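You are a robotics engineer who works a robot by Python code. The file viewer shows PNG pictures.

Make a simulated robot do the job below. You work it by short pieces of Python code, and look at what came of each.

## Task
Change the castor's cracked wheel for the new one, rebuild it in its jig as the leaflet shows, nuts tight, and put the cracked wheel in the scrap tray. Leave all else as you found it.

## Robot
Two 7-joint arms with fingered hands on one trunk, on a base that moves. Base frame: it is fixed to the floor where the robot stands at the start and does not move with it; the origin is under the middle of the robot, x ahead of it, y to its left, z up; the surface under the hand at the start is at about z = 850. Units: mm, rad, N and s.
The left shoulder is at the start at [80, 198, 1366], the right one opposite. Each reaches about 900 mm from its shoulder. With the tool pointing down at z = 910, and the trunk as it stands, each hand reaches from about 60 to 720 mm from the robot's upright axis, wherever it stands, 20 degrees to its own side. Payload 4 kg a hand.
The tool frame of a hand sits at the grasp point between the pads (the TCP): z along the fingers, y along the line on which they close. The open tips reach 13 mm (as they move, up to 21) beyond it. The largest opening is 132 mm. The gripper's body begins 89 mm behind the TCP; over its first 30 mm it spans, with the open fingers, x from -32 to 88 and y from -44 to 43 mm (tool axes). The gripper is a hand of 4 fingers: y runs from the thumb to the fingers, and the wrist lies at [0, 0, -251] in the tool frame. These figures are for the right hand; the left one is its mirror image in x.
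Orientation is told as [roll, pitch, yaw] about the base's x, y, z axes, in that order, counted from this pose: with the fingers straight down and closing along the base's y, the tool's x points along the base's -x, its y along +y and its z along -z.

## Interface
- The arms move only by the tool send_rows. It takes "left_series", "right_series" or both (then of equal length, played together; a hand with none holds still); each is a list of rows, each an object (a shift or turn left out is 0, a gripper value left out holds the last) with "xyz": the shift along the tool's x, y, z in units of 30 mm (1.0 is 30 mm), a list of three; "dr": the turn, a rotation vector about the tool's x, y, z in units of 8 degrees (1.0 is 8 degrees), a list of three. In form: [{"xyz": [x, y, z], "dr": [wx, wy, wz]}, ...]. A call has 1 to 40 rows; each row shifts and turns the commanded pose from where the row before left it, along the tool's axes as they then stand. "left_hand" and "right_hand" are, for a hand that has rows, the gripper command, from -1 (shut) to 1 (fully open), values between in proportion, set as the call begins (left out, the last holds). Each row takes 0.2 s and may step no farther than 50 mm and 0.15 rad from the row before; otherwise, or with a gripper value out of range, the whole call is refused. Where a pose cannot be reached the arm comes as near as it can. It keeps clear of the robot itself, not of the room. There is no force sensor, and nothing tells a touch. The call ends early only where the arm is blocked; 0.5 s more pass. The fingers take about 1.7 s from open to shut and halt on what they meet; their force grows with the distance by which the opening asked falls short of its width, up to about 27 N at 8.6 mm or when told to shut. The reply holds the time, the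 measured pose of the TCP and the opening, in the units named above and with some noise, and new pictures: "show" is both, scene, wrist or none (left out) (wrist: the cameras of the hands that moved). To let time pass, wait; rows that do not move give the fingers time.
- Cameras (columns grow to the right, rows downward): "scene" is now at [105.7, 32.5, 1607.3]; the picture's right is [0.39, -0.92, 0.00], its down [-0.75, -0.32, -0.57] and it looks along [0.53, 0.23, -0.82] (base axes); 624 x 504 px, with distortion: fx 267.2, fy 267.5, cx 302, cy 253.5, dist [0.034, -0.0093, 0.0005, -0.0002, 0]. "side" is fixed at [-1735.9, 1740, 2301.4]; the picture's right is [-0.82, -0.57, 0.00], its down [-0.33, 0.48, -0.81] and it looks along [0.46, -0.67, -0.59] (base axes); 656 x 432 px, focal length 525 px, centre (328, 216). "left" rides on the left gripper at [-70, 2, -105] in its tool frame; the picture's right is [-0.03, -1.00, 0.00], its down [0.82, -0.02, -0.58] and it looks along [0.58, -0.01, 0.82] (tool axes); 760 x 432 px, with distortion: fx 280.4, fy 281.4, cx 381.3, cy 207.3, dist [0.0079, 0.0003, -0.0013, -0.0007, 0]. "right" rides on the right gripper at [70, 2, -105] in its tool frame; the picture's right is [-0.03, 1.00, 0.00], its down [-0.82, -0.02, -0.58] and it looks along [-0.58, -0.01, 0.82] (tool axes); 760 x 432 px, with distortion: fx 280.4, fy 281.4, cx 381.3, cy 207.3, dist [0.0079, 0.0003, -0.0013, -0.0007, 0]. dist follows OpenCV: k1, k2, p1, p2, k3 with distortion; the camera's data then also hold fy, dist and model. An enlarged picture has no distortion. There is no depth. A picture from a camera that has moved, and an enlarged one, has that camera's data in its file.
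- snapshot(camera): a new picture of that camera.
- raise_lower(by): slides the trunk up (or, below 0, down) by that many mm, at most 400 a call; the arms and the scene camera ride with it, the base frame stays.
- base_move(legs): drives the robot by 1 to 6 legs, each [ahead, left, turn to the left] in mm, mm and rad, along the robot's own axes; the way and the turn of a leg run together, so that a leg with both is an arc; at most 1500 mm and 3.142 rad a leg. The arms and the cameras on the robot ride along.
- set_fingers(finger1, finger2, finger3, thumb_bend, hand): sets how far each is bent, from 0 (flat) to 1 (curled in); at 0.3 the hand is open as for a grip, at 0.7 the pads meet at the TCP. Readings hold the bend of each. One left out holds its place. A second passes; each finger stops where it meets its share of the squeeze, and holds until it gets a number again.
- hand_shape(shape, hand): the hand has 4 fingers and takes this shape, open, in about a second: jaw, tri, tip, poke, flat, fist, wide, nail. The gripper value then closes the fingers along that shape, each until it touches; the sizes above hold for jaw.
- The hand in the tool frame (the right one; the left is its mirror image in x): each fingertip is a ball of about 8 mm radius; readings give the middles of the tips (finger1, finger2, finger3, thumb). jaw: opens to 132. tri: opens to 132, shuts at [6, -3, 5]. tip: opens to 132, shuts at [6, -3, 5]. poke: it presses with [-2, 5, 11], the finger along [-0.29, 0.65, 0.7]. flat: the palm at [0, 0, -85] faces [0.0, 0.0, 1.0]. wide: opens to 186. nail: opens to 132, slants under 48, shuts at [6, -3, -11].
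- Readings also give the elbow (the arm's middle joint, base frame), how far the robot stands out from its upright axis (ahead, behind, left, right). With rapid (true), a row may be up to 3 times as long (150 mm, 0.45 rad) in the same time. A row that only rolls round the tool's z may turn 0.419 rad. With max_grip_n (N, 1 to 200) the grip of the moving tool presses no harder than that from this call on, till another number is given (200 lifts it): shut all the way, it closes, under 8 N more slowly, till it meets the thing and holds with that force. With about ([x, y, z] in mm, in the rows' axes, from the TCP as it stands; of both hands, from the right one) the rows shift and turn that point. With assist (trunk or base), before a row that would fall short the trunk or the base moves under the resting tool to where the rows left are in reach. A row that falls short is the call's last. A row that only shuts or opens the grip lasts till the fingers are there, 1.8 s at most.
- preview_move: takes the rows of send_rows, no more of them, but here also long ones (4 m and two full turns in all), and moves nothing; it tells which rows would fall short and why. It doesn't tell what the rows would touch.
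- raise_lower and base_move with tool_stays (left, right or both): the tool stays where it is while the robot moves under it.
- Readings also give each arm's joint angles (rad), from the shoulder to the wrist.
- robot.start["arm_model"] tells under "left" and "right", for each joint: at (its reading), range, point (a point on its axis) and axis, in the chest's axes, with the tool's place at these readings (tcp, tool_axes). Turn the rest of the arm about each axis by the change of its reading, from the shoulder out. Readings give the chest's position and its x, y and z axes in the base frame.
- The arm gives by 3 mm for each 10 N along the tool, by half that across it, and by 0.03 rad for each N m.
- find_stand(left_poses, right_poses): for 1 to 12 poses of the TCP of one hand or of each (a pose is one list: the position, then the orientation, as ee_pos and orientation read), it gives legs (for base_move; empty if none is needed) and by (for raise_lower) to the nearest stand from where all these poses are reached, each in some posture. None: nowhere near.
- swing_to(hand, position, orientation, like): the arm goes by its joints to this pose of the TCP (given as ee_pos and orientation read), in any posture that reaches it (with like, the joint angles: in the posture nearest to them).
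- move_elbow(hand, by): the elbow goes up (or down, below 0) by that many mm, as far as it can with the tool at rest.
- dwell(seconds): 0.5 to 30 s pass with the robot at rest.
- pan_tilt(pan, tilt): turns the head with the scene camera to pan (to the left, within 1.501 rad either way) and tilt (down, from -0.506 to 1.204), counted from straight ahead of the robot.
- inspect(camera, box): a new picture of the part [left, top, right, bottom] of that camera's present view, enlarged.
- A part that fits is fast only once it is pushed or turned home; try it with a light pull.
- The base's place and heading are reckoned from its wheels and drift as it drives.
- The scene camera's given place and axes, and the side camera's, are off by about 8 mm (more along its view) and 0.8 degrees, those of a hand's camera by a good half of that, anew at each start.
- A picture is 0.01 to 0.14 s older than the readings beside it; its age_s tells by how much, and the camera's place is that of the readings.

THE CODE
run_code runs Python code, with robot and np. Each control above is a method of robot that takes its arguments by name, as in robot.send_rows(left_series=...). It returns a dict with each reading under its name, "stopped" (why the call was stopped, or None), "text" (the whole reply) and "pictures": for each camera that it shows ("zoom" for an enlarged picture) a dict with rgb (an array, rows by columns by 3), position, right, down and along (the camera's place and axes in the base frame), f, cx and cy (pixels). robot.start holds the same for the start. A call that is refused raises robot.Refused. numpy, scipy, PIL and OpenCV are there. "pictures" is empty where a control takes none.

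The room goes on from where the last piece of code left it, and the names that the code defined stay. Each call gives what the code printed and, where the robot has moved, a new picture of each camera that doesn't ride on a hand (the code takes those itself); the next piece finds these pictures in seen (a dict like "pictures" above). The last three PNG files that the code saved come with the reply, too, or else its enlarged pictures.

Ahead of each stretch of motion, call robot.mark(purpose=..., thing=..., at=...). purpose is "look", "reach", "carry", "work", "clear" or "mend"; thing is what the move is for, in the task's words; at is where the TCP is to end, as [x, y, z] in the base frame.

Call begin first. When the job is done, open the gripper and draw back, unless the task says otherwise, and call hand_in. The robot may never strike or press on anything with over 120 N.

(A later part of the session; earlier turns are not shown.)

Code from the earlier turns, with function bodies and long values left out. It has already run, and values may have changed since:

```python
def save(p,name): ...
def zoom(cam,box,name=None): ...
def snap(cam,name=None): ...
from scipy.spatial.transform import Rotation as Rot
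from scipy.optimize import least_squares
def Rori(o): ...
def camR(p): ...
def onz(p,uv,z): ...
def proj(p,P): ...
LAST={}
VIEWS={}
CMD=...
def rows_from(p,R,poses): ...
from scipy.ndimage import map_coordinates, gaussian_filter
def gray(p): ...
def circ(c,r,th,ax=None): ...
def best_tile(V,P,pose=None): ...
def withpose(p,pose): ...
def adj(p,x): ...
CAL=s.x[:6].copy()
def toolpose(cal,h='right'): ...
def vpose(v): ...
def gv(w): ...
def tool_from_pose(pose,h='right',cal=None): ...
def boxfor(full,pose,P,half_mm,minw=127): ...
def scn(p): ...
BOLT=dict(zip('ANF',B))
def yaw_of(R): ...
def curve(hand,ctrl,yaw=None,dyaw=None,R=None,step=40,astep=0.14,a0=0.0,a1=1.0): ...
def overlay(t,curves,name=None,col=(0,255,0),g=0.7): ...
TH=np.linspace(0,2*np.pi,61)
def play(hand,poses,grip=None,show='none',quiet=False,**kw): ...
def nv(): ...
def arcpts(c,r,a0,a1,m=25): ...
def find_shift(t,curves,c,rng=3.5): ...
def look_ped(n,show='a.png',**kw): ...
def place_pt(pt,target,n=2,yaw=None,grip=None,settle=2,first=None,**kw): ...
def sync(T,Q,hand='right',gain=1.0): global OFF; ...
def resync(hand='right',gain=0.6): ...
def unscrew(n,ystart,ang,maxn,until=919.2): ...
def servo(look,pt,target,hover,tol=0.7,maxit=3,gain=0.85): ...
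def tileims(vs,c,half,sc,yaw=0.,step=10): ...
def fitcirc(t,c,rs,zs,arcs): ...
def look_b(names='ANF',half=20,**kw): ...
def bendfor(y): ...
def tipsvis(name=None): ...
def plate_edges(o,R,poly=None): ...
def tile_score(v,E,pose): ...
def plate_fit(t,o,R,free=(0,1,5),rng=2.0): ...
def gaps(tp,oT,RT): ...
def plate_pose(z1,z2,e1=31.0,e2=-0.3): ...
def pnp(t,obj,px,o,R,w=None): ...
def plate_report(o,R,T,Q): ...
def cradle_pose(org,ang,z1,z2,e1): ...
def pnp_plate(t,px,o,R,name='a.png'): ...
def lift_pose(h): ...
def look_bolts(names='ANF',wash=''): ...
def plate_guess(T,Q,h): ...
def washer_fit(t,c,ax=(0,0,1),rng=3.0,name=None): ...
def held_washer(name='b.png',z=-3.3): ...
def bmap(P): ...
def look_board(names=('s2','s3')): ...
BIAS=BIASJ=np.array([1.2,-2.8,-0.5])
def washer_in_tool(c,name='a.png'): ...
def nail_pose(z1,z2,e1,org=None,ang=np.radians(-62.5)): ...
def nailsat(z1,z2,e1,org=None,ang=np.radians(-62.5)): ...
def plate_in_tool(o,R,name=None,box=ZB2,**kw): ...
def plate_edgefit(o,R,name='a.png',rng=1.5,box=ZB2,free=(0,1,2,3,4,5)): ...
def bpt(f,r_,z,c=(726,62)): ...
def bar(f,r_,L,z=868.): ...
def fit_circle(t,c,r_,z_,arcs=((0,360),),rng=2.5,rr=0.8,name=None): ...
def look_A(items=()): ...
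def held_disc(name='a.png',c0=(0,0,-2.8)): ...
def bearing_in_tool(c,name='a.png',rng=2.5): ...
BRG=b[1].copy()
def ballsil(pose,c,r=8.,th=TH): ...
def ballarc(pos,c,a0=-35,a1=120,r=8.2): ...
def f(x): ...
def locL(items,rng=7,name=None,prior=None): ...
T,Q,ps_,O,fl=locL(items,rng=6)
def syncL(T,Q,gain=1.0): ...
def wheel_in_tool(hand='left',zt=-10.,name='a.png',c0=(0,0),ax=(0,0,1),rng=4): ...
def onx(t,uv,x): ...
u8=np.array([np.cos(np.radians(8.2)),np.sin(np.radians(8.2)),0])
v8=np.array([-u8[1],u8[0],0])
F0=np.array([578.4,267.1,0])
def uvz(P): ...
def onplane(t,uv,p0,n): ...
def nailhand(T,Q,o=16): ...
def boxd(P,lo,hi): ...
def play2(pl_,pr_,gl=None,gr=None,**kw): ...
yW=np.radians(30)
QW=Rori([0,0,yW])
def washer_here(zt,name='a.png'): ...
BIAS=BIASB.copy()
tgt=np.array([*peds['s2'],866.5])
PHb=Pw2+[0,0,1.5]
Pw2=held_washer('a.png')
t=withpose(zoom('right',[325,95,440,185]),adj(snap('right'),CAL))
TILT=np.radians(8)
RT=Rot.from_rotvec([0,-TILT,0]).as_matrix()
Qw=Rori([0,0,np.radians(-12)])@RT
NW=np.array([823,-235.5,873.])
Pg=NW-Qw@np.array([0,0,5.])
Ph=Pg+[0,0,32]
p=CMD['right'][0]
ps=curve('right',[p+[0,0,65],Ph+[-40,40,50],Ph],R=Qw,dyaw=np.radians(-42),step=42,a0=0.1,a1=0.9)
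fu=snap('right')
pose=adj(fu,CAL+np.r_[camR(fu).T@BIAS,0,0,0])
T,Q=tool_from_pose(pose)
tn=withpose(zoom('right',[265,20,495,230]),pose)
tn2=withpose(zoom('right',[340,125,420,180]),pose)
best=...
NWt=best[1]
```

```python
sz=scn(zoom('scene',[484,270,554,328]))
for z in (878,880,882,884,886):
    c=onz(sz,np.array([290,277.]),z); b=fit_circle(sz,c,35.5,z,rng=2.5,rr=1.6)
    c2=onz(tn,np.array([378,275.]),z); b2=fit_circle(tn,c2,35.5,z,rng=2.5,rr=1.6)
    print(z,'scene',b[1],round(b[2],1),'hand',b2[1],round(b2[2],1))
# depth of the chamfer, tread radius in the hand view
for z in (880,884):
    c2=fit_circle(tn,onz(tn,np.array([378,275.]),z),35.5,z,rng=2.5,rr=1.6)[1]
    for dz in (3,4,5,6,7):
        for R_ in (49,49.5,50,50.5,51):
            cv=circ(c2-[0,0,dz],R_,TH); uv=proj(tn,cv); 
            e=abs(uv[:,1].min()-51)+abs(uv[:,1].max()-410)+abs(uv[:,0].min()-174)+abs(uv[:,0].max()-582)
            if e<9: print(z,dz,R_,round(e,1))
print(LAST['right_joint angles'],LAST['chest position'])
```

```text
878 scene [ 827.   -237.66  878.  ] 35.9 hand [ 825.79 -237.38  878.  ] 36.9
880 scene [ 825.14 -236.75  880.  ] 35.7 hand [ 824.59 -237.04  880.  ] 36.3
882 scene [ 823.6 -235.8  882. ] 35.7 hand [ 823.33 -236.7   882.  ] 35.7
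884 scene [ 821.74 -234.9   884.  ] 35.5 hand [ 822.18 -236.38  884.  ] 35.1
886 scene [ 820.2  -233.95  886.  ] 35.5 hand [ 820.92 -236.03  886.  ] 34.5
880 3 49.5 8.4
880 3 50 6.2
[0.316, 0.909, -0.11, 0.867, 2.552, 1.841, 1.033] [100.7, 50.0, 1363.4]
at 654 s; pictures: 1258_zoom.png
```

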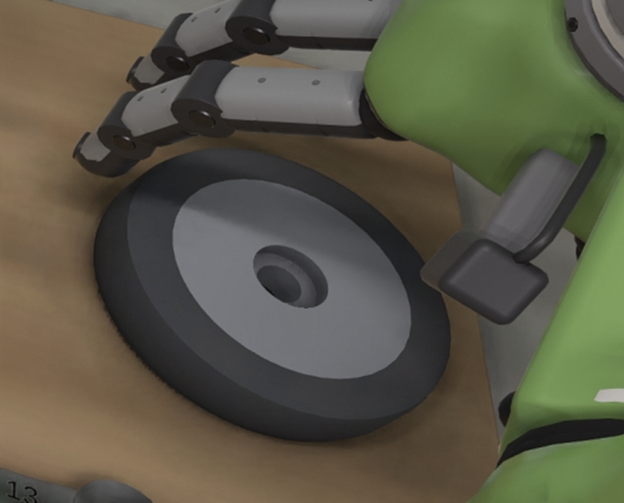

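```python
sync(T,Q,gain=0.8)
NW=np.array([823.2,-236.6,872.7]); Pg=NW-Qw@np.array([0,0,5.])
r=play('right',[(Pg+[0,0,17],Qw),(Pg+[0,0,5],Qw),(Pg,Qw),(Pg,Qw)],grip=gv(108))
AXW=Qw.T@np.array([0,0,1.]); print(AXW)
def wheel_r(name='a.png',c0=None,rng=4,rh=35.7,ax=None,dz=3):
    ax=AXW if ax is None else ax
    t=withpose(zoom('right',[250,70,510,270]),toolpose(CAL)); best=(-1,); c0=np.array([0,0,5.])+9.6*ax if c0 is None else np.array(c0,float)
    for d in np.arange(-dz,dz+.01,0.5):
        c=c0+[0,0,d]; cv=[circ(c,rh,TH,ax),circ(c,11.4,TH,ax)]; uv,s=find_shift(t,cv,c,rng); P=onz(t,uv,c[2])
        # unsaturated measure
        U=proj(t,circ(P,rh,TH,ax)); dd=np.gradient(U,axis=0); n=np.c_[dd[:,1],-dd[:,0]]; n/=np.linalg.norm(n,axis=1)[:,None]; co=[U[:,1],U[:,0]]
        s=np.abs(map_coordinates(t['_gx'],co,order=1)*n[:,0]+map_coordinates(t['_gy'],co,order=1)*n[:,1]).mean()
        if s>best[0]: best=(s,P)
    P=best[1]; overlay(t,[circ(P,rh,TH,ax),circ(P,11.4,TH,ax)],name); print('wheel top centre in tool',P,'score %.2f'%best[0]); return P,t
Pw,t=wheel_r(); print('mid-tread centre in tool',Pw-9.6*AXW); save(zoom('scene',[484,270,554,328]),'c.png')
```

```text
t 655.8 r [ 819.9 -234.1  877.6] err [-2.6  2.4 -0. ] rot [ 3. -1. -0.] w 106.7 j7 1.101  
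[-0.14  0.   -0.99]
wheel top centre in tool [-2.8  -1.65 -4.51] score 14.49
mid-tread centre in tool [-1.46 -1.65  5.  ]
at 656 s; pictures: scene, side, a.png, c.png
```

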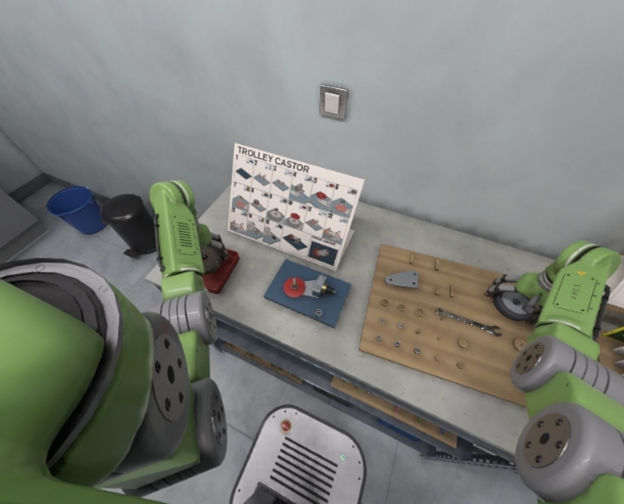

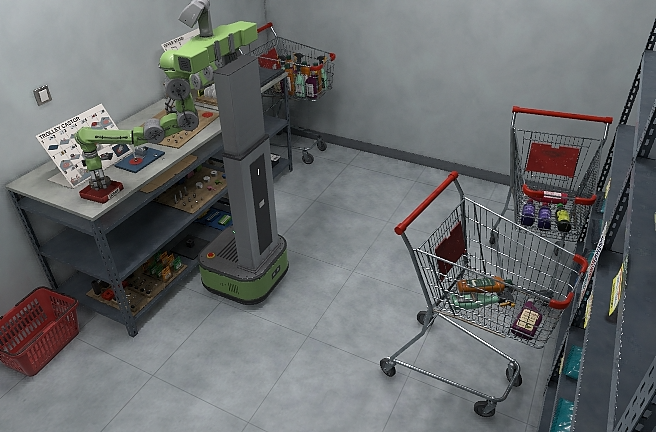

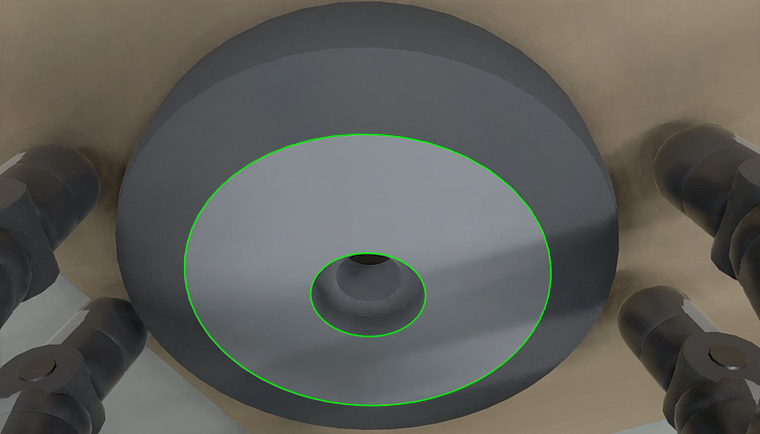

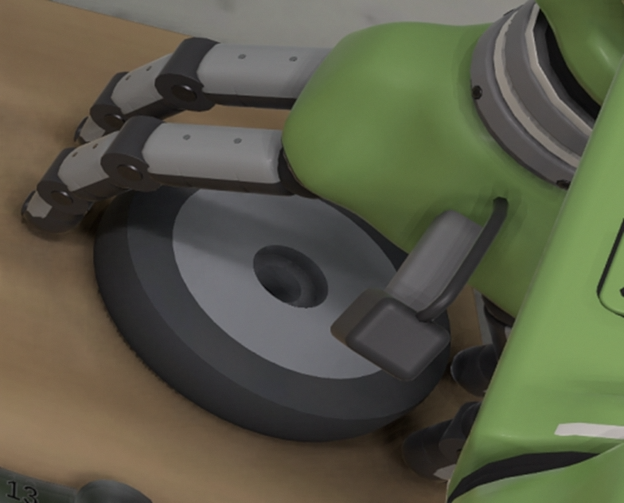

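```python
p=CMD['right'][0]+Qw@np.array([-1.2,-1.3,0])
r=play('right',[(p,Qw)]*4,grip=-1,max_grip_n=14); print(LAST['right_fingertips'])
robot.mark(purpose='carry',thing='new wheel',at=[526.4,329.3,892])
r=play('right',[(p+[0,0,d],Qw) for d in (4,12,24)])
Pw,t=wheel_r(); print('mid-tread centre in tool',Pw-9.6*AXW)
# the stack on the axle, from the earlier close view
V=VIEWS['w196']; ta=best_tile(V,np.array([526.4,329.3,895]),vpose('w196')); fa=withpose(V['full'],vpose('w196'))
V5=VIEWS['w195']; ta5=best_tile(V5,np.array([526.4,329.3,900]),vpose('w195'))
A_=np.array([526.4,329.3,0])
cv=[circ(A_+[0,0,919.5],3.3,TH),circ(A_+[0,0,891.7],6,TH),circ(A_+[0,0,877.7],11,TH),circ(A_+[0,0,870.7],33.9,TH)]
overlay(ta5,cv,'b.png'); 
sz=scn(zoom('scene',[278,274,310,300])); overlay(sz,cv,'c.png')
```

```text
t 657.1 r [ 821.4 -235.4  877. ] err [-2.   2.6 -0.8] rot [ 3. -1. -0.] w 91.1 j7 1.103  
[[18.1, 50.9, 5.0], [-17.4, 53.4, 5.3], [-17.1, -55.4, 4.9], [19.5, -56.6, 4.7]]
t 658.2 r [ 820.3 -236.4  899.6] err [-3.1  1.6 -2.2] rot [ 4. -1. -0.] w 86.8 j7 1.045  
wheel top centre in tool [-1.55 -1.03 -5.01] score 14.11
mid-tread centre in tool [-0.22 -1.03  4.5 ]
at 658 s; pictures: scene, side, a.png, b.png, c.png
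```

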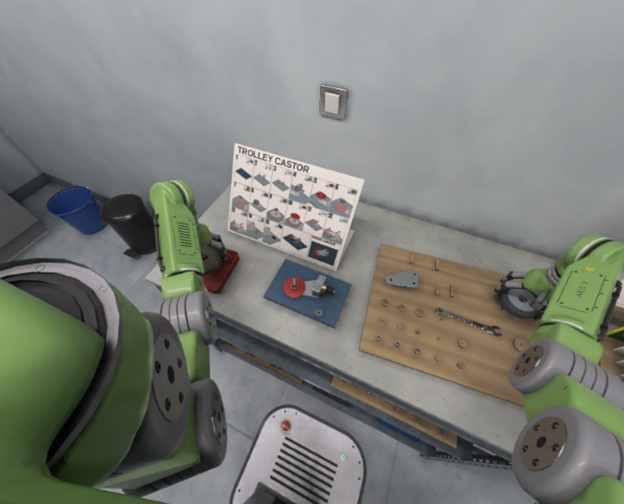

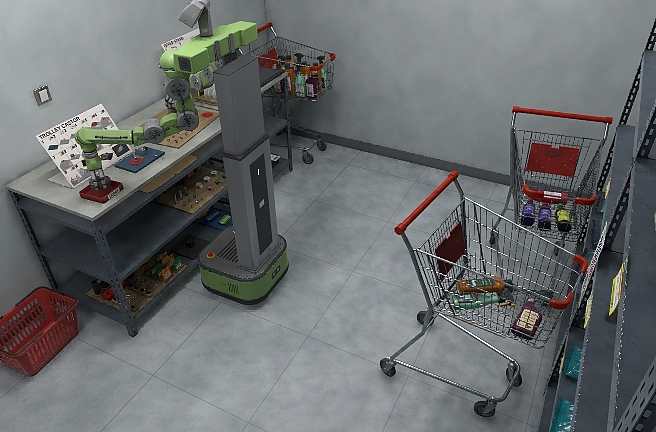

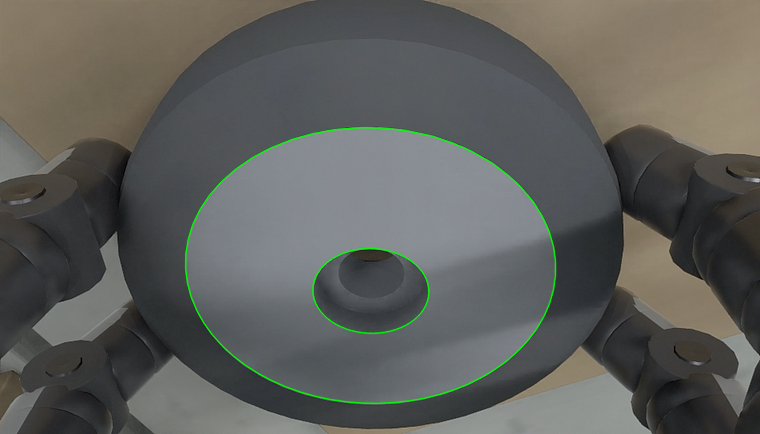

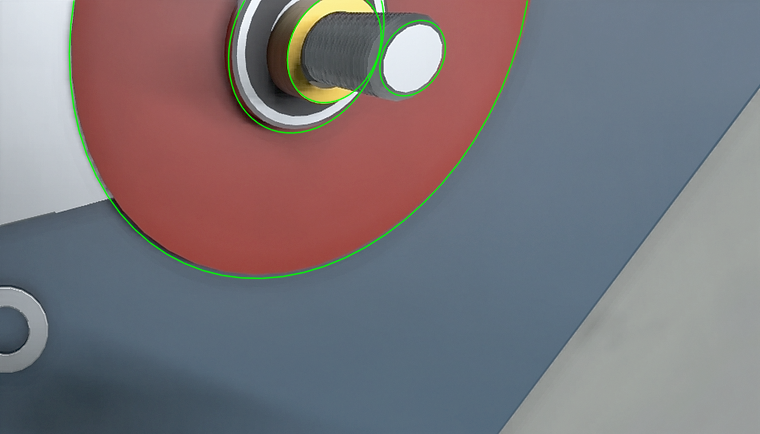

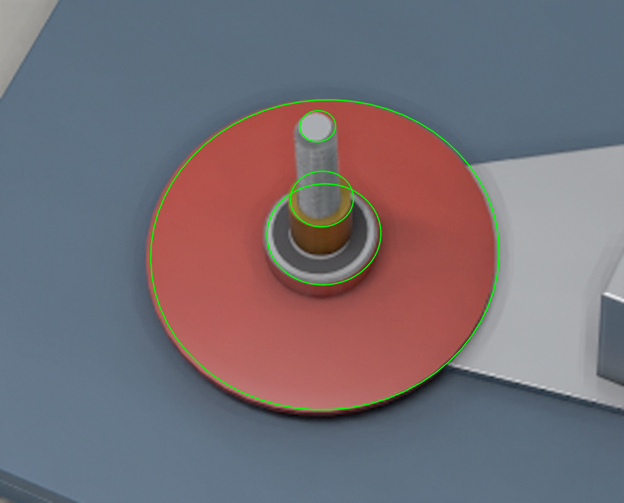

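```python
def circfit3(t,c,ax,rings,it=3,search=5):
    """pose (centre, axis) of concentric circles (radius, depth below top, arcs) from edges"""
    if '_gx' not in t: t['_gy'],t['_gx']=np.gradient(gray(t).mean(-1))
    c=np.array(c,float); ax=np.array(ax,float)
    def pts(x):
        a=Rot.from_rotvec([x[3]/1000,x[4]/1000,0]).apply(ax); return [circ(c+x[:3]-a*d,r,th,a) for r,d,th in rings],a
    x=np.zeros(5)
    for k in range(it):
        C,a=pts(x); ob=[]
        for cv in C:
            U=proj(t,cv); dd=np.gradient(U,axis=0); n=np.c_[dd[:,1],-dd[:,0]]; n/=np.linalg.norm(n,axis=1)[:,None]
            s=np.arange(-search,search+.01,.25); X=U[:,None]+s[None,:,None]*n[:,None]; co=[X[...,1],X[...,0]]
            g=np.abs(map_coordinates(t['_gx'],co,order=1)*n[:,0:1]+map_coordinates(t['_gy'],co,order=1)*n[:,1:2]); j=g.argmax(1)
            ob.append((U+s[j][:,None]*n,n,(g.max(1)>1.5)*1.0))
        def f(x): return np.concatenate([w*((proj(t,cv)-U)*n).sum(1) for cv,(U,n,w) in zip(pts(x)[0],ob)]+[x[3:]/200])
        s_=least_squares(f,x,loss='soft_l1',f_scale=0.7); x=s_.x; search=max(2,search*0.6)
    C,a=pts(x); return c+x[:3],a,np.sqrt(np.mean(s_.fun**2)),C
Pw,aw,rms,C=circfit3(t,Pw,AXW,[(35.7,0,TH)]); print(Pw,aw,AXW,rms)
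resync(gain=0.5); BIAS=BIASJ.copy()
yA=np.radians(98.2); QA=Rori([0,0,yA])@RT; A_=np.array([526.4,329.3,0])
Ph=A_+[0,0,949]-QA@Pw
robot.mark(purpose='carry',thing='new wheel',at=list(A_+[0,0,896.7]-QA@Pw))
p=CMD['right'][0]
ps=curve('right',[p+[-20,20,80],Ph+[30,-130,50],Ph],R=QA,dyaw=np.radians(110.2),step=45,a0=0.05,a1=0.85)
print([x[0].round(0).tolist() for x in ps])
print(robot.preview_move(right_series=rows_from(*CMD['right'],ps+[(Ph-[0,0,55],QA)]))['text'][:200])
r=play('right',ps+[ps[-1]]*2)
v,T,Q=look_bolts('NF'); save(VIEWS[v]['full'],'b.png')
Pw,t=wheel_r(c0=Pw,dz=1); Pw,aw,rms,C=circfit3(t,Pw,AXW,[(35.7,0,TH)]); print(Pw,aw,rms,'wheel top',T+Q@Pw,'axis',Q@aw)
save(zoom('side',[118,132,160,166]),'c.png')
```

```text
[-1.62 -1.01 -5.03] [-0.13  0.01 -0.99] [-0.14  0.   -0.99] 0.2062915598107124
[[814.0, -226.0, 918.0], [795.0, -197.0, 935.0], [776.0, -166.0, 946.0], [757.0, -135.0, 954.0], [738.0, -103.0, 960.0], [720.0, -70.0, 964.0], [701.0, -38.0, 968.0], [683.0, -5.0, 970.0], [665.0, 28.0, 972.0], [647.0, 61.0, 973.0], [629.0, 94.0, 973.0], [612.0, 127.0, 973.0], [595.0, 161.0, 971.0], [578.0, 195.0, 969.0], [563.0, 229.0, 965.0], [546.0, 267.0, 960.0], [531.0, 308.0, 950.0], [526.0, 328.0, 944.0]]
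every row is in reach
right fingertips at the last pose, as now bent (base frame): [[477.0, 309.0, 883.0], [471.0, 344.0, 889.0], [574.0, 358.0, 889.0], [579.0, 322.0, 883.0]]
t 663.4 r [524.8 327.6 949.7] err [-0.7 -0.6  5.9] rot [-2. -0.  0.] w 86.5 j7 -0.021  
w201 TCP [524.81 326.53 948.67] off [-0.72 -1.73  4.88] bias [ 1.34 -4.75 -1.44] res [('bF', 1.3, [0.0, -0.3])]
wheel top centre in tool [-1.81 -1.02 -5.03] score 14.30
[-1.86 -1.05 -4.88] [-0.13  0.01 -0.99] 0.22606330786606058 wheel top [525.68 327.84 953.76] axis [-0.01 -0.01  1.  ]
at 663 s; pictures: scene, side, b.png, a.png, c.png
```

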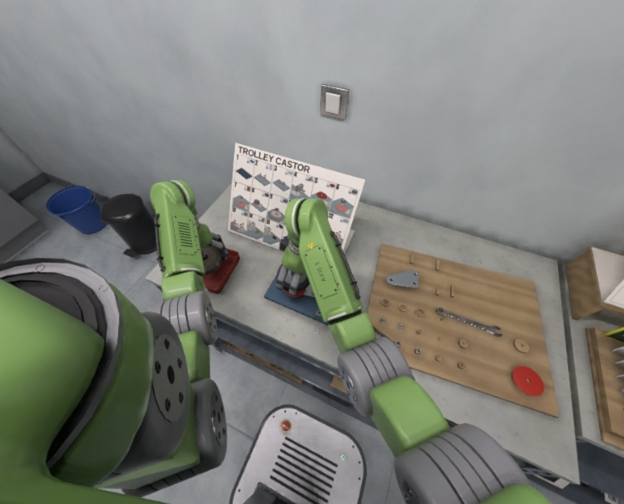

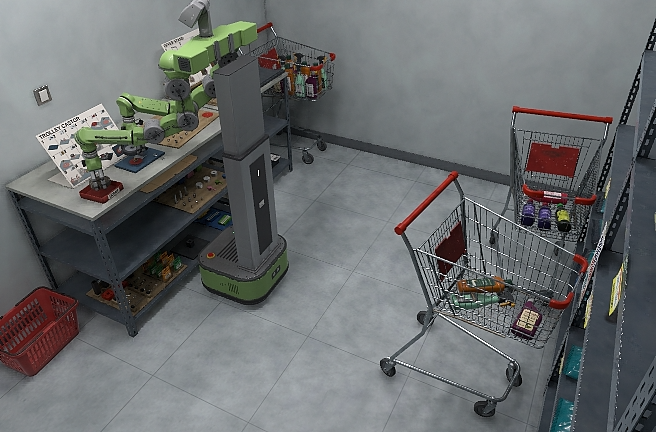

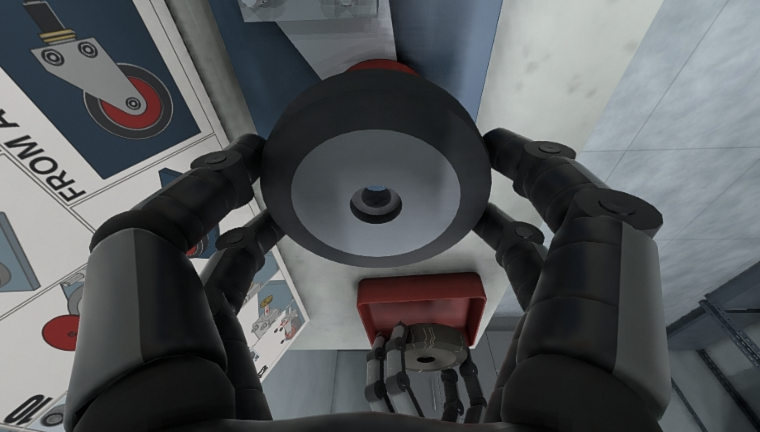

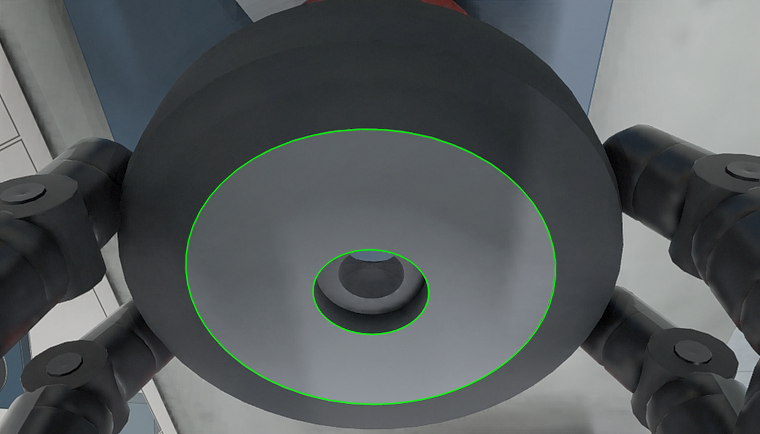

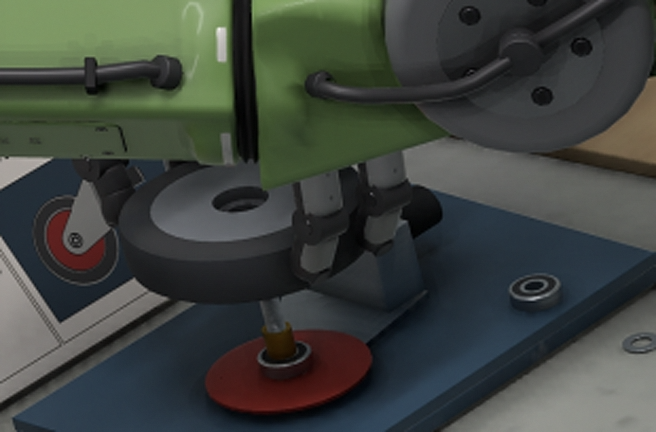

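```python
tb=withpose(zoom('left',[0,0,10,10]),ps_) if False else None
# block top corners from the earlier right-hand view
f5=withpose(VIEWS['w195']['full'],vpose('w195'))
print('block (w195)',[uvz(onz(f5,np.array(u,float),902.7)).tolist() for u in ((311,102),(259,87))])
fu=snap('right'); pose=adj(fu,CAL+np.r_[camR(fu).T@BIAS,0,0,0]); T,Q=tool_from_pose(pose); print(T,T+Q@Pw)
tb=withpose(zoom('right',[225,0,515,110]),pose)
def jp(u,v,z): return F0+u*u8+v*v8+[0,0,z]
def seg(a,b,n=20): return np.array([a+(b-a)*k for k in np.linspace(0,1,n)])
cv=[circ(A_+[0,0,870.3],33.9,TH),seg(jp(-45,11,902.7),jp(11,11,902.7)),seg(jp(-45,11,902.7),jp(-45,-11,902.7)),seg(jp(11,11,902.7),jp(11,-11,902.7)),seg(jp(-45,11,866.7),jp(11,11,866.7)),circ(BOLT['N']-[0,0,16.8],4,TH),circ(BOLT['F']-[0,0,16.8],4,TH),seg(np.array([452,394,864.]),np.array([481,167,864.])),seg(np.array([600,416,864.]),np.array([631,188,864.]))]
overlay(tb,cv,'a.png')
overlay(withpose(zoom('right',[225,0,515,110]),pose),[],'b.png')
overlay(f5,cv,'c.png')
```

```text
block (w195) [[10.5, 10.8, 902.7], [12.0, -10.9, 902.7]]
[524.65 328.55 949.68] [525.51 329.86 954.77]
at 663 s; pictures: a.png, b.png, c.png
```

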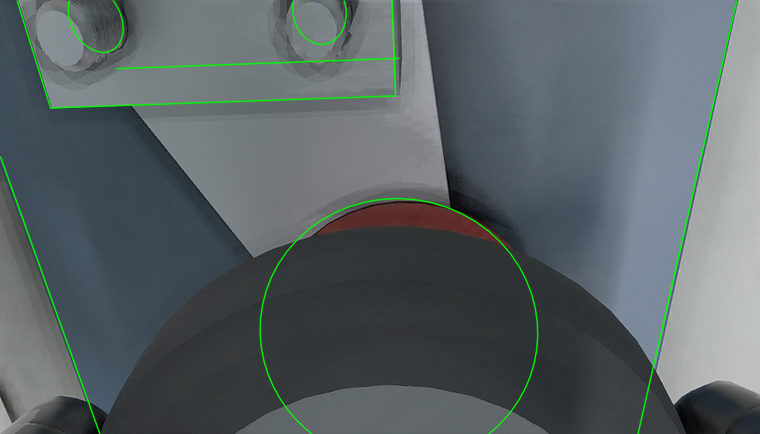

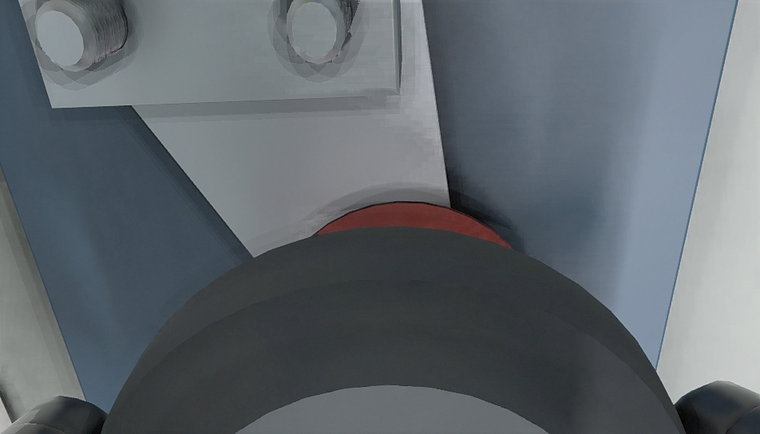

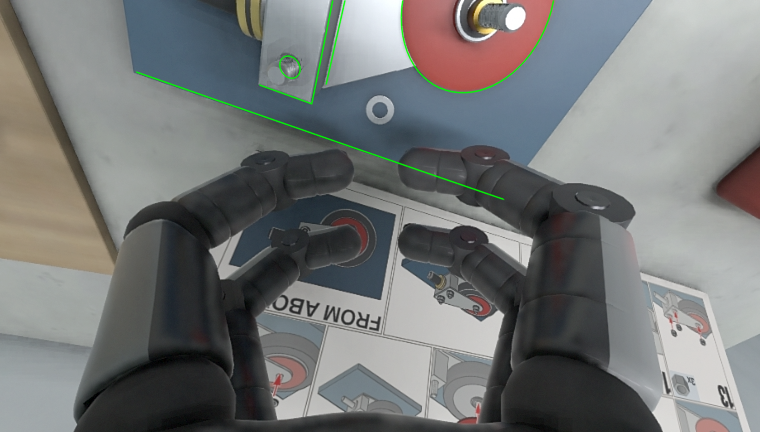

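```python
T=T+[0.6,-0.4,0]; sync(T,Q,gain=0.8)
def level(Q,ax):
    a=Q@ax; rv=np.cross(a,[0,0,1.]); return Rot.from_rotvec(rv).as_matrix()@Q
QA2=level(QA,aw); print(Rot.from_matrix(QA2@QA.T).as_rotvec()*1000)
def wpose(z,xy=None): 
    c=np.array([*(A_[:2] if xy is None else xy),z]); return (c-QA2@Pw,QA2)
r=play('right',[wpose(z) for z in (947,941,935,928,921,915,915,915)])
def look_wheel(name='a.png'):
    global Pw,aw
    fu=snap('right'); pose=adj(fu,CAL+np.r_[camR(fu).T@BIAS,0,0,0]); T,Q=tool_from_pose(pose)
    t=withpose(zoom('right',[250,100,510,270]),toolpose(CAL)); P,a,rms,C=circfit3(t,Pw,aw,[(35.7,0,TH)],search=7)
    z=zoom('right',[335,175,420,255]); tz_=withpose(z,pose); c=BOLT['A'].copy(); uv,s=find_shift(tz_,[circ(c,3.1,TH)],c,5); B=onz(tz_,uv,919.5)
    Wt=T+Q@P; overlay(tz_,[circ(B,3.1,TH),circ(Wt,11.4,TH,Q@a),circ(Wt-5*(Q@a),6.9,TH,Q@a)],name)
    print('wheel in tool',P,a,'rms %.2f'%rms,'| top',Wt,'axis',(Q@a*1000).round(0),'| bolt',B,'%.1f'%s,'| wheel - bolt',(Wt-B)[:2]); return T,Q,P,a,Wt,B
T,Q,P_,a_,Wt,B=look_wheel(); save(zoom('side',[118,138,160,166]),'c.png')
```

```text
[-7.82  4.24  0.  ]
t 665.5 r [525.7 330.6 905.5] err [ 0.2  2.7 -4.4] rot [2. 4. 2.] w 86.5 j7 0.075  
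wheel in tool [-1.86 -1.04 -4.93] [-0.13  0.01 -0.99] rms 0.24 | top [525.99 330.03 911.77] axis [   3.   -2. 1000.] | bolt [525.05 328.65 919.5 ] 2.3 | wheel - bolt [0.94 1.38]
at 666 s; pictures: scene, side, a.png, c.png
```

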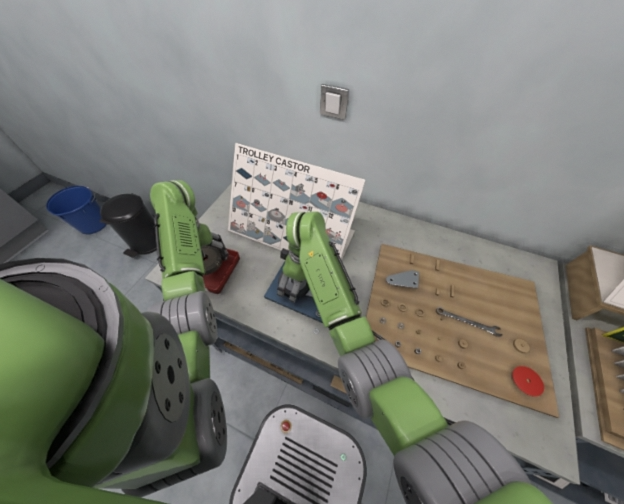

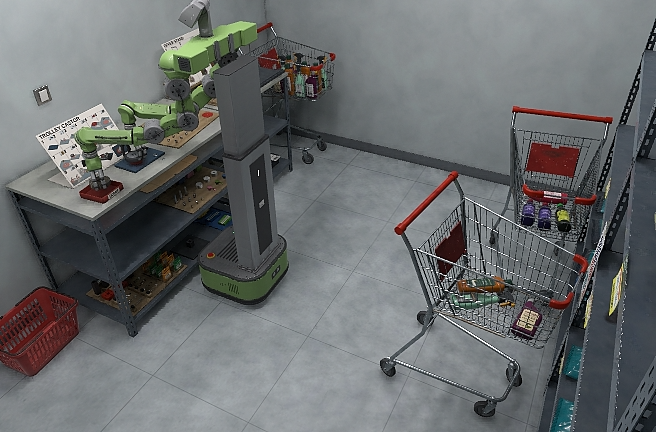

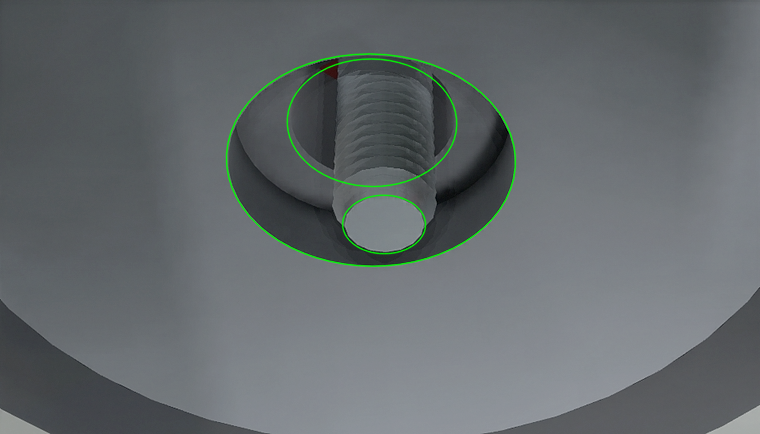

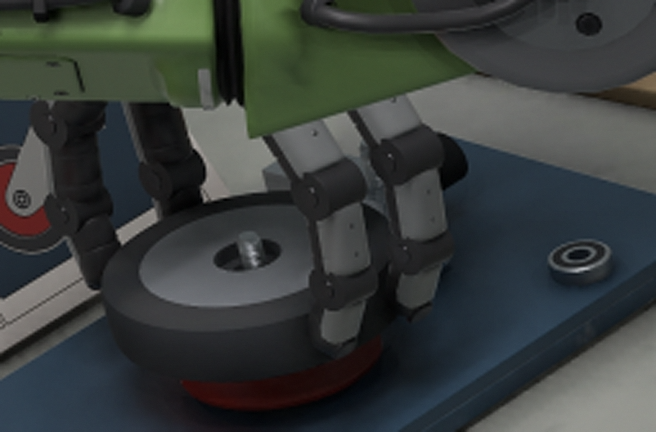

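```python
def wstep(Wt,B,z,n=2,gain=0.9,settle=2,lat_first=True):
    p,R=CMD['right']; d=np.r_[-(Wt-B)[:2]*gain,z-Wt[2]]
    ps=([(p+[d[0],d[1],0],R)]*2 if lat_first else [])+[(p+[d[0],d[1],d[2]*k/n],R) for k in range(1,n+1)]
    return play('right',ps+[ps[-1]]*settle)
r=wstep(Wt,B,904.5,n=3)
T,Q,P_,a_,Wt,B=look_wheel(); save(zoom('side',[118,138,160,166]),'c.png')
```

```text
t 667.4 r [525.  329.4 900. ] err [ 0.3  2.7 -2.6] rot [2. 4. 2.] w 86.4 j7 0.087  
wheel in tool [-2.02 -1.08 -4.89] [-0.13  0.01 -0.99] rms 0.27 | top [526.28 328.48 905.08] axis [   4.   -3. 1000.] | bolt [526.15 329.11 919.5 ] 1.5 | wheel - bolt [ 0.13 -0.63]
at 667 s; pictures: scene, side, a.png, c.png
```

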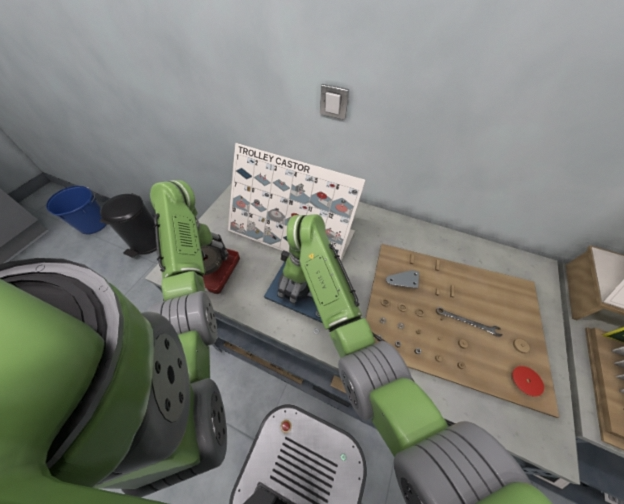

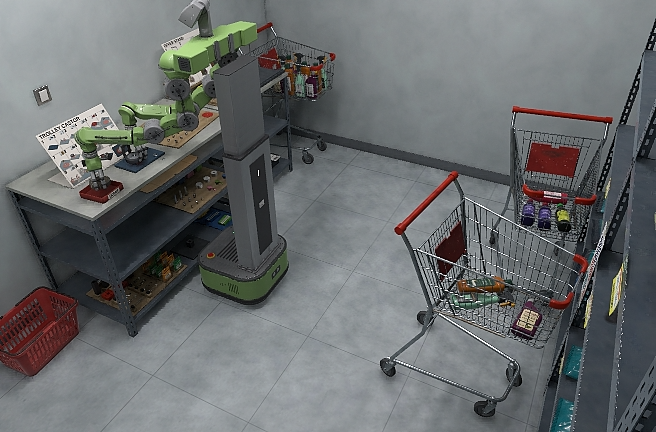

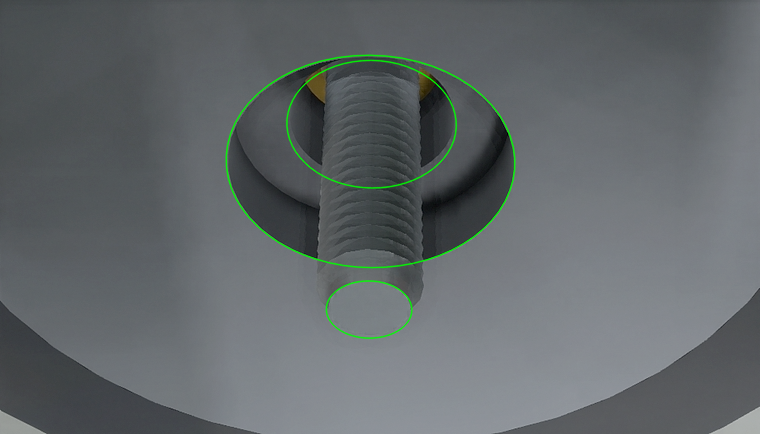

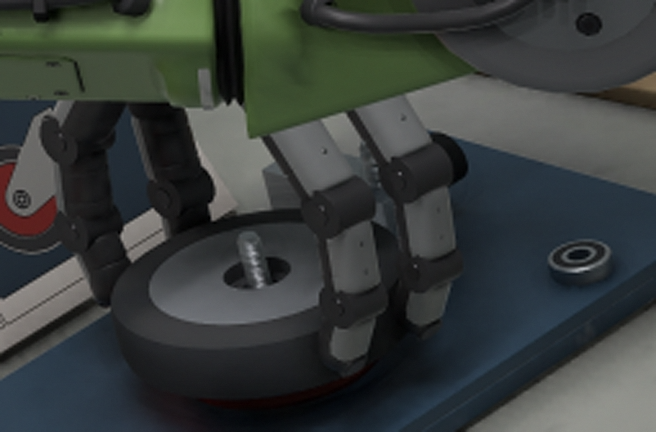

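```python
r=wstep(Wt,B,896.5,n=4,gain=0.5,lat_first=False)
T,Q,P_,a_,Wt,B=look_wheel(); save(zoom('side',[118,138,160,166]),'c.png')
```

```text
t 669.1 r [525.1 328.6 891.8] err [ 0.5  1.6 -2.3] rot [2. 3. 2.] w 86.4 j7 0.105  
wheel in tool [-2.06 -1.06 -5.02] [-0.13  0.   -0.99] rms 0.25 | top [526.33 329.34 899.11] axis [   2.   -2. 1000.] | bolt [526.1  330.49 919.5 ] 1.8 | wheel - bolt [ 0.22 -1.14]
at 669 s; pictures: scene, side, a.png, c.png
```

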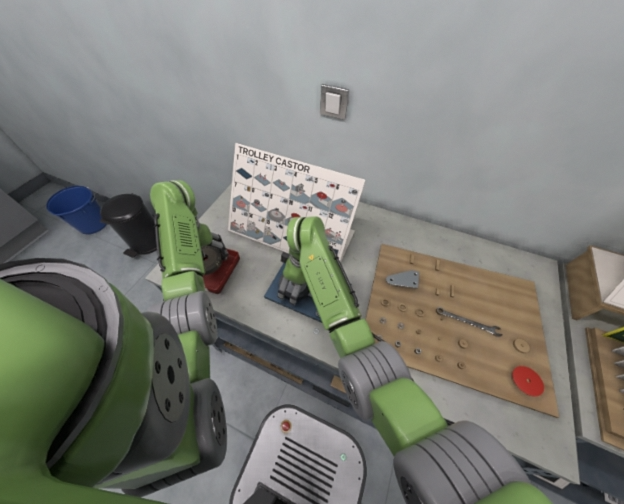

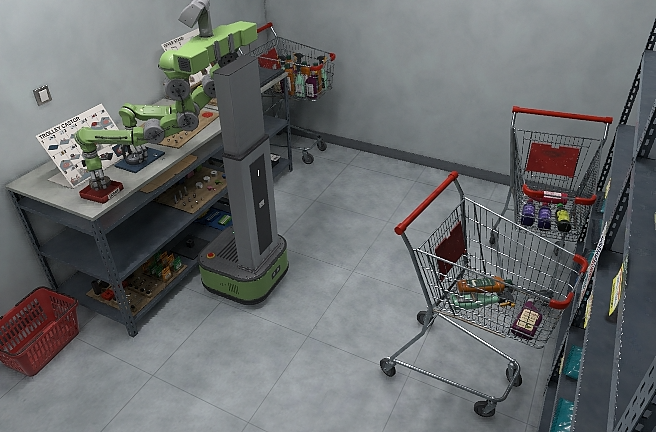

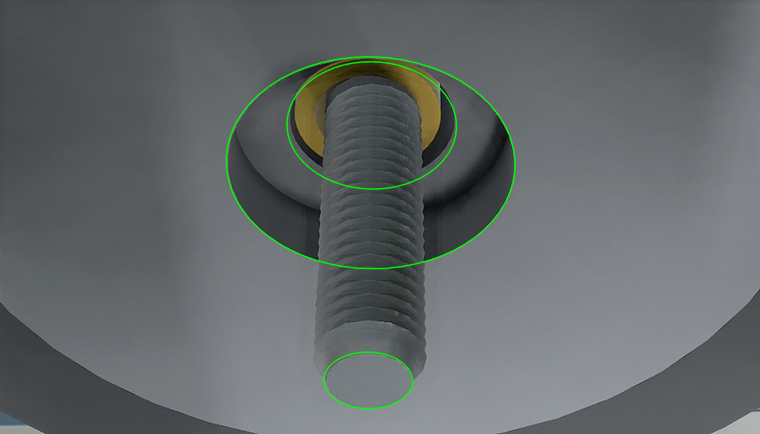

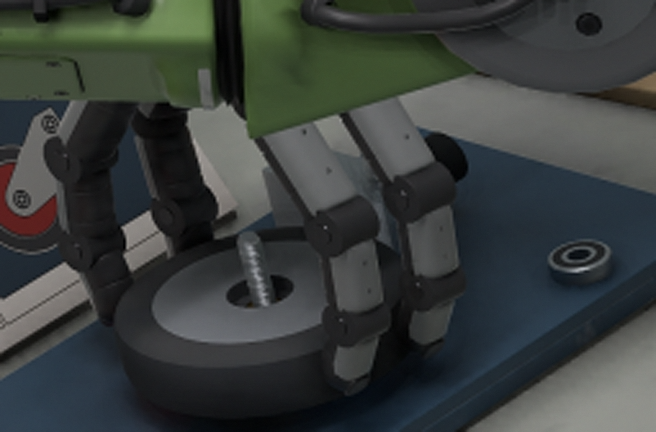

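```python
p,R=CMD['right']; p=p+[0,0,-0.8]
robot.mark(purpose='clear',thing='new wheel',at=list(p+[0,0,45]))
r=play('right',[(p,R)]*3+[(p+[0,0,d],R) for d in (8,22,42)],grip=gv(108))
v,T,Q=look_bolts('ANF'); pose=vpose(v); save(VIEWS[v]['full'],'b.png')
t=withpose(zoom('right',[250,50,510,250]),pose); P,a,rms,C=circfit3(t,A_+[0,0,896.7],[0,0,1.],[(35.7,0,TH)],search=7); print(P,a*1000,rms)
z=withpose(zoom('right',boxfor(VIEWS[v]['full'],pose,A_+[0,0,900],20)),pose)
overlay(z,[circ(P,11.4,TH),circ(P-[0,0,5],6.9,TH),circ(A_+[0,0,891.7],6,TH),circ(BOLT['A'],3.1,TH)],'a.png'); save(zoom('side',[118,138,160,166]),'c.png')
```

```text
t 671.8 r [522.9 326.8 934.4] err [-1.7 -0.2 -0.9] rot [2. 3. 2.] w 108.3 j7 0.01  
w202 TCP [523.39 327.35 933.23] off [-1.2   0.31 -2.04] bias [ 1.44 -2.22 -1.57] res [('bA', 2.3, [-1.5, 0.1]), ('bN', 1.4, [0.1, -0.9]), ('bF', 2.0, [1.1, 0.5])]
[526.47 330.35 897.2 ] [ -3.73   4.02 999.98] 0.19902297339247882
at 672 s; pictures: scene, side, b.png, a.png, c.png
```

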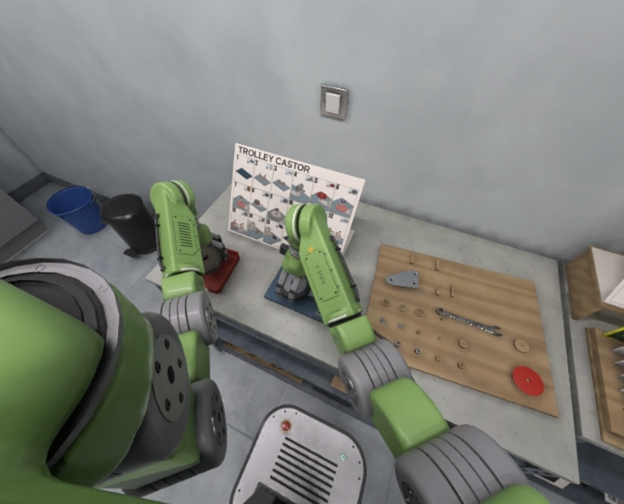

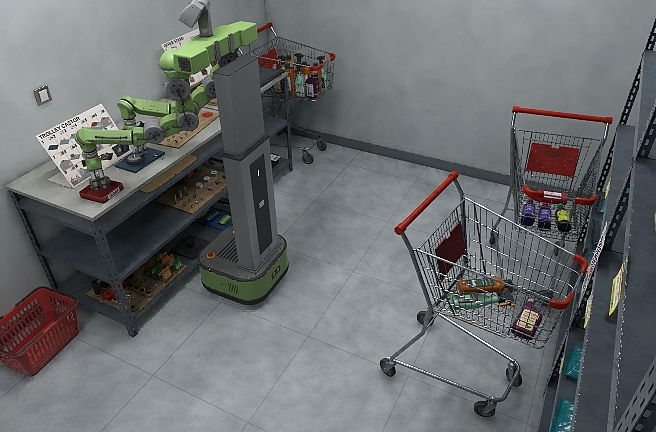

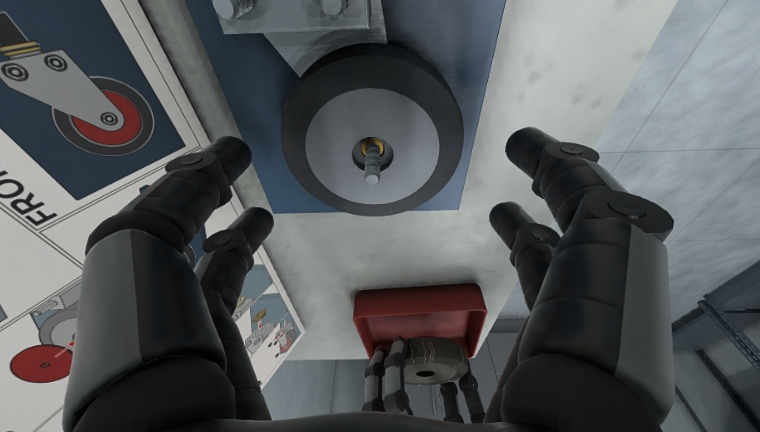

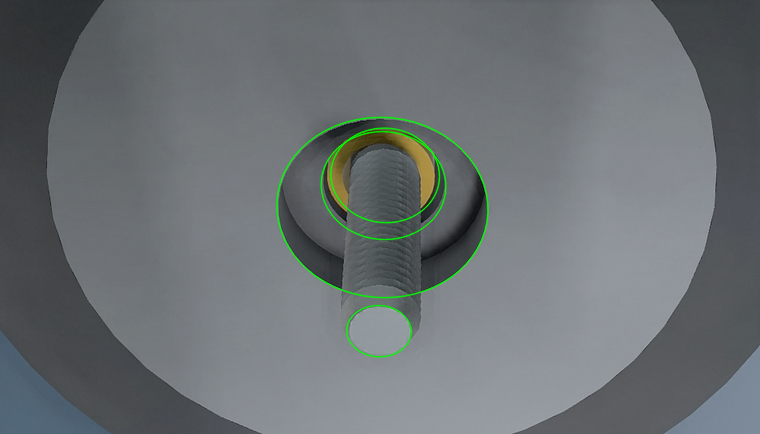

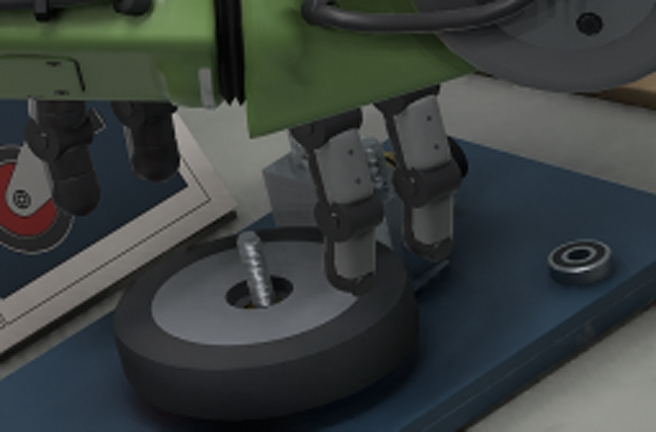

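```python
sync(T,Q,gain=0.6)
yB=np.radians(188); QB=Rori([0,0,yB]); PBT=np.array([18.3,0,-4.2]); Pg=BRG-QB@PBT; Ph=Pg+[0,0,9]
robot.mark(purpose='reach',thing='top bearing',at=list(Pg))
p=CMD['right'][0]
ps=curve('right',[p+[-15,-10,35],Ph+[0,0,85],Ph],R=QB,dyaw=np.radians(90),step=35,astep=0.13,a0=0.0,a1=0.6)
print([x[0].round(0).tolist()+[round(np.degrees(yaw_of(x[1])))] for x in ps])
# clearance of the closed nail hand along the way
for P_,Q_ in ps:
    H=nailhand(P_,Q_,24); U=np.array([uvz(h) for h in H]); db=boxd(U,np.array([-45,-11,860]),np.array([11,11,902.7]))-9
    rr=np.linalg.norm(H[:,:2]-[526.4,329.3],axis=1); dd=np.hypot(np.maximum(0,rr-49.3),np.maximum(0,H[:,2]-897))-9
    dn=min((np.hypot(np.maximum(0,np.linalg.norm(H[:,:2]-BOLT[n][:2],axis=1)-4),np.maximum(0,H[:,2]-919.5))-9).min() for n in 'ANF')
    print('%.0f %.0f %.0f'%(db.min(),dd.min(),dn),end=' | ')
print(robot.preview_move(right_series=rows_from(*CMD['right'],ps+[(Pg,QB)]))['text'][:200])
```

```text
[[522.0, 326.0, 937.0, 101], [519.0, 322.0, 943.0, 108], [516.0, 318.0, 947.0, 114], [513.0, 312.0, 950.0, 121], [510.0, 306.0, 952.0, 127], [506.0, 299.0, 953.0, 134], [503.0, 293.0, 953.0, 140], [501.0, 286.0, 953.0, 146], [498.0, 279.0, 952.0, 153], [495.0, 273.0, 951.0, 159], [492.0, 267.0, 948.0, 166], [490.0, 260.0, 945.0, 172], [488.0, 254.0, 942.0, 179], [486.0, 249.0, 938.0, -175], [480.0, 235.0, 922.0, -172], [476.0, 224.0, 892.0, -172], [476.0, 222.0, 876.0, -172]]
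48 39 26 | 51 45 29 | 53 49 32 | 55 53 34 | 56 55 36 | 56 56 39 | 56 57 41 | 55 57 43 | 53 56 42 | 52 54 41 | 50 52 41 | 48 50 40 | 47 47 40 | 46 44 40 | 40 34 38 | 35 17 42 | 36 11 42 | every row is in reach
right fingertips at the last pose, as now bent (base frame): [[502.0, 168.0, 860.0], [466.0, 163.0, 861.0], [449.0, 286.0, 861.0], [484.0, 291.0, 861.0]]
at 672 s; pictures: scene, side
```

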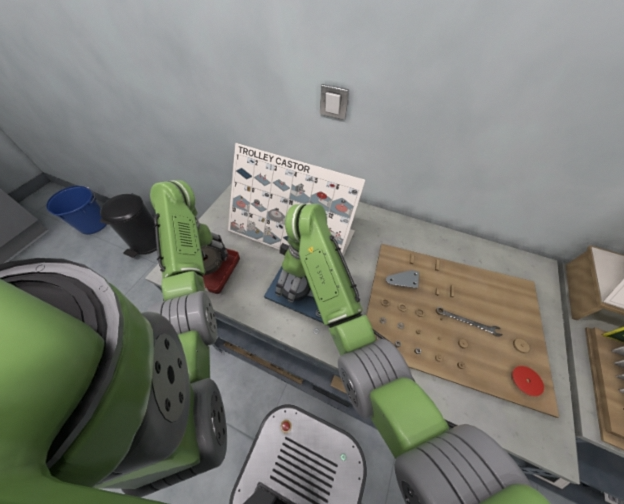

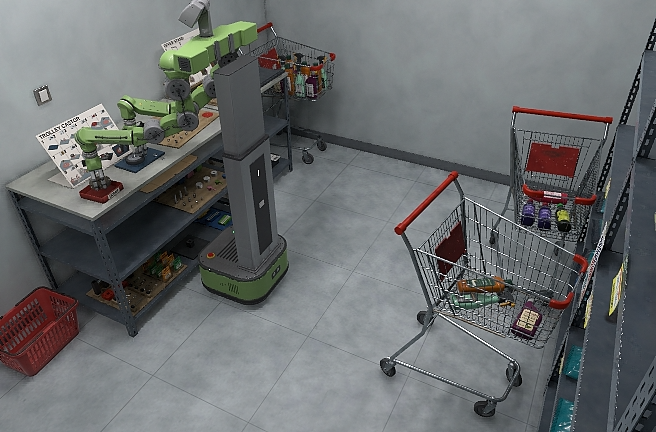

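```python
r=play('right',ps+[ps[-1]]*2,grip=gv(22))
def look_brg(name='a.png',zt=871.):
    fu=snap('right'); pose=adj(fu,CAL+np.r_[camR(fu).T@BIAS,0,0,0]); T,Q=tool_from_pose(pose)
    t=withpose(zoom('right',[320,105,445,200]),pose); c=T+Q@np.array([18.3,0,0]); c[2]=zt
    cv=[arcpts(c,10.7,0,360),arcpts(c,9.3,0,360),arcpts(c,6.0,0,360),arcpts(c,4.1,0,360)]; uv,s=find_shift(t,cv,c,4.5); P=onz(t,uv,zt)
    overlay(t,[k+P-c for k in cv]+[circ(P-[0,0,7],11,TH)],name); w=Q.T@(P-T); print('bearing',P,'in tool',w,'%.1f'%s,'TCP',T); return T,Q,P,w,t
T,Q,P,w,t=look_brg(); save(snap('right'),'b.png')
print(circfit3(t,P,[0,0,1.],[(9.3,0,TH),(6.0,0,TH)])[:3])
```

```text
t 676.1 r [475.8 222.2 876.7] err [-0.  -0.   0.9] rot [ 3. -1. -5.] w 21.8 j7 -1.644  
bearing [491.92 225.33 871.  ] in tool [16.53  0.62  5.3 ] 2.6 TCP [475.45 223.67 876.27]
(array([492.34, 225.27, 871.77]), array([-0., -0.,  1.]), np.float64(0.27162177886370414))
at 676 s; pictures: scene, side, a.png, b.png
```

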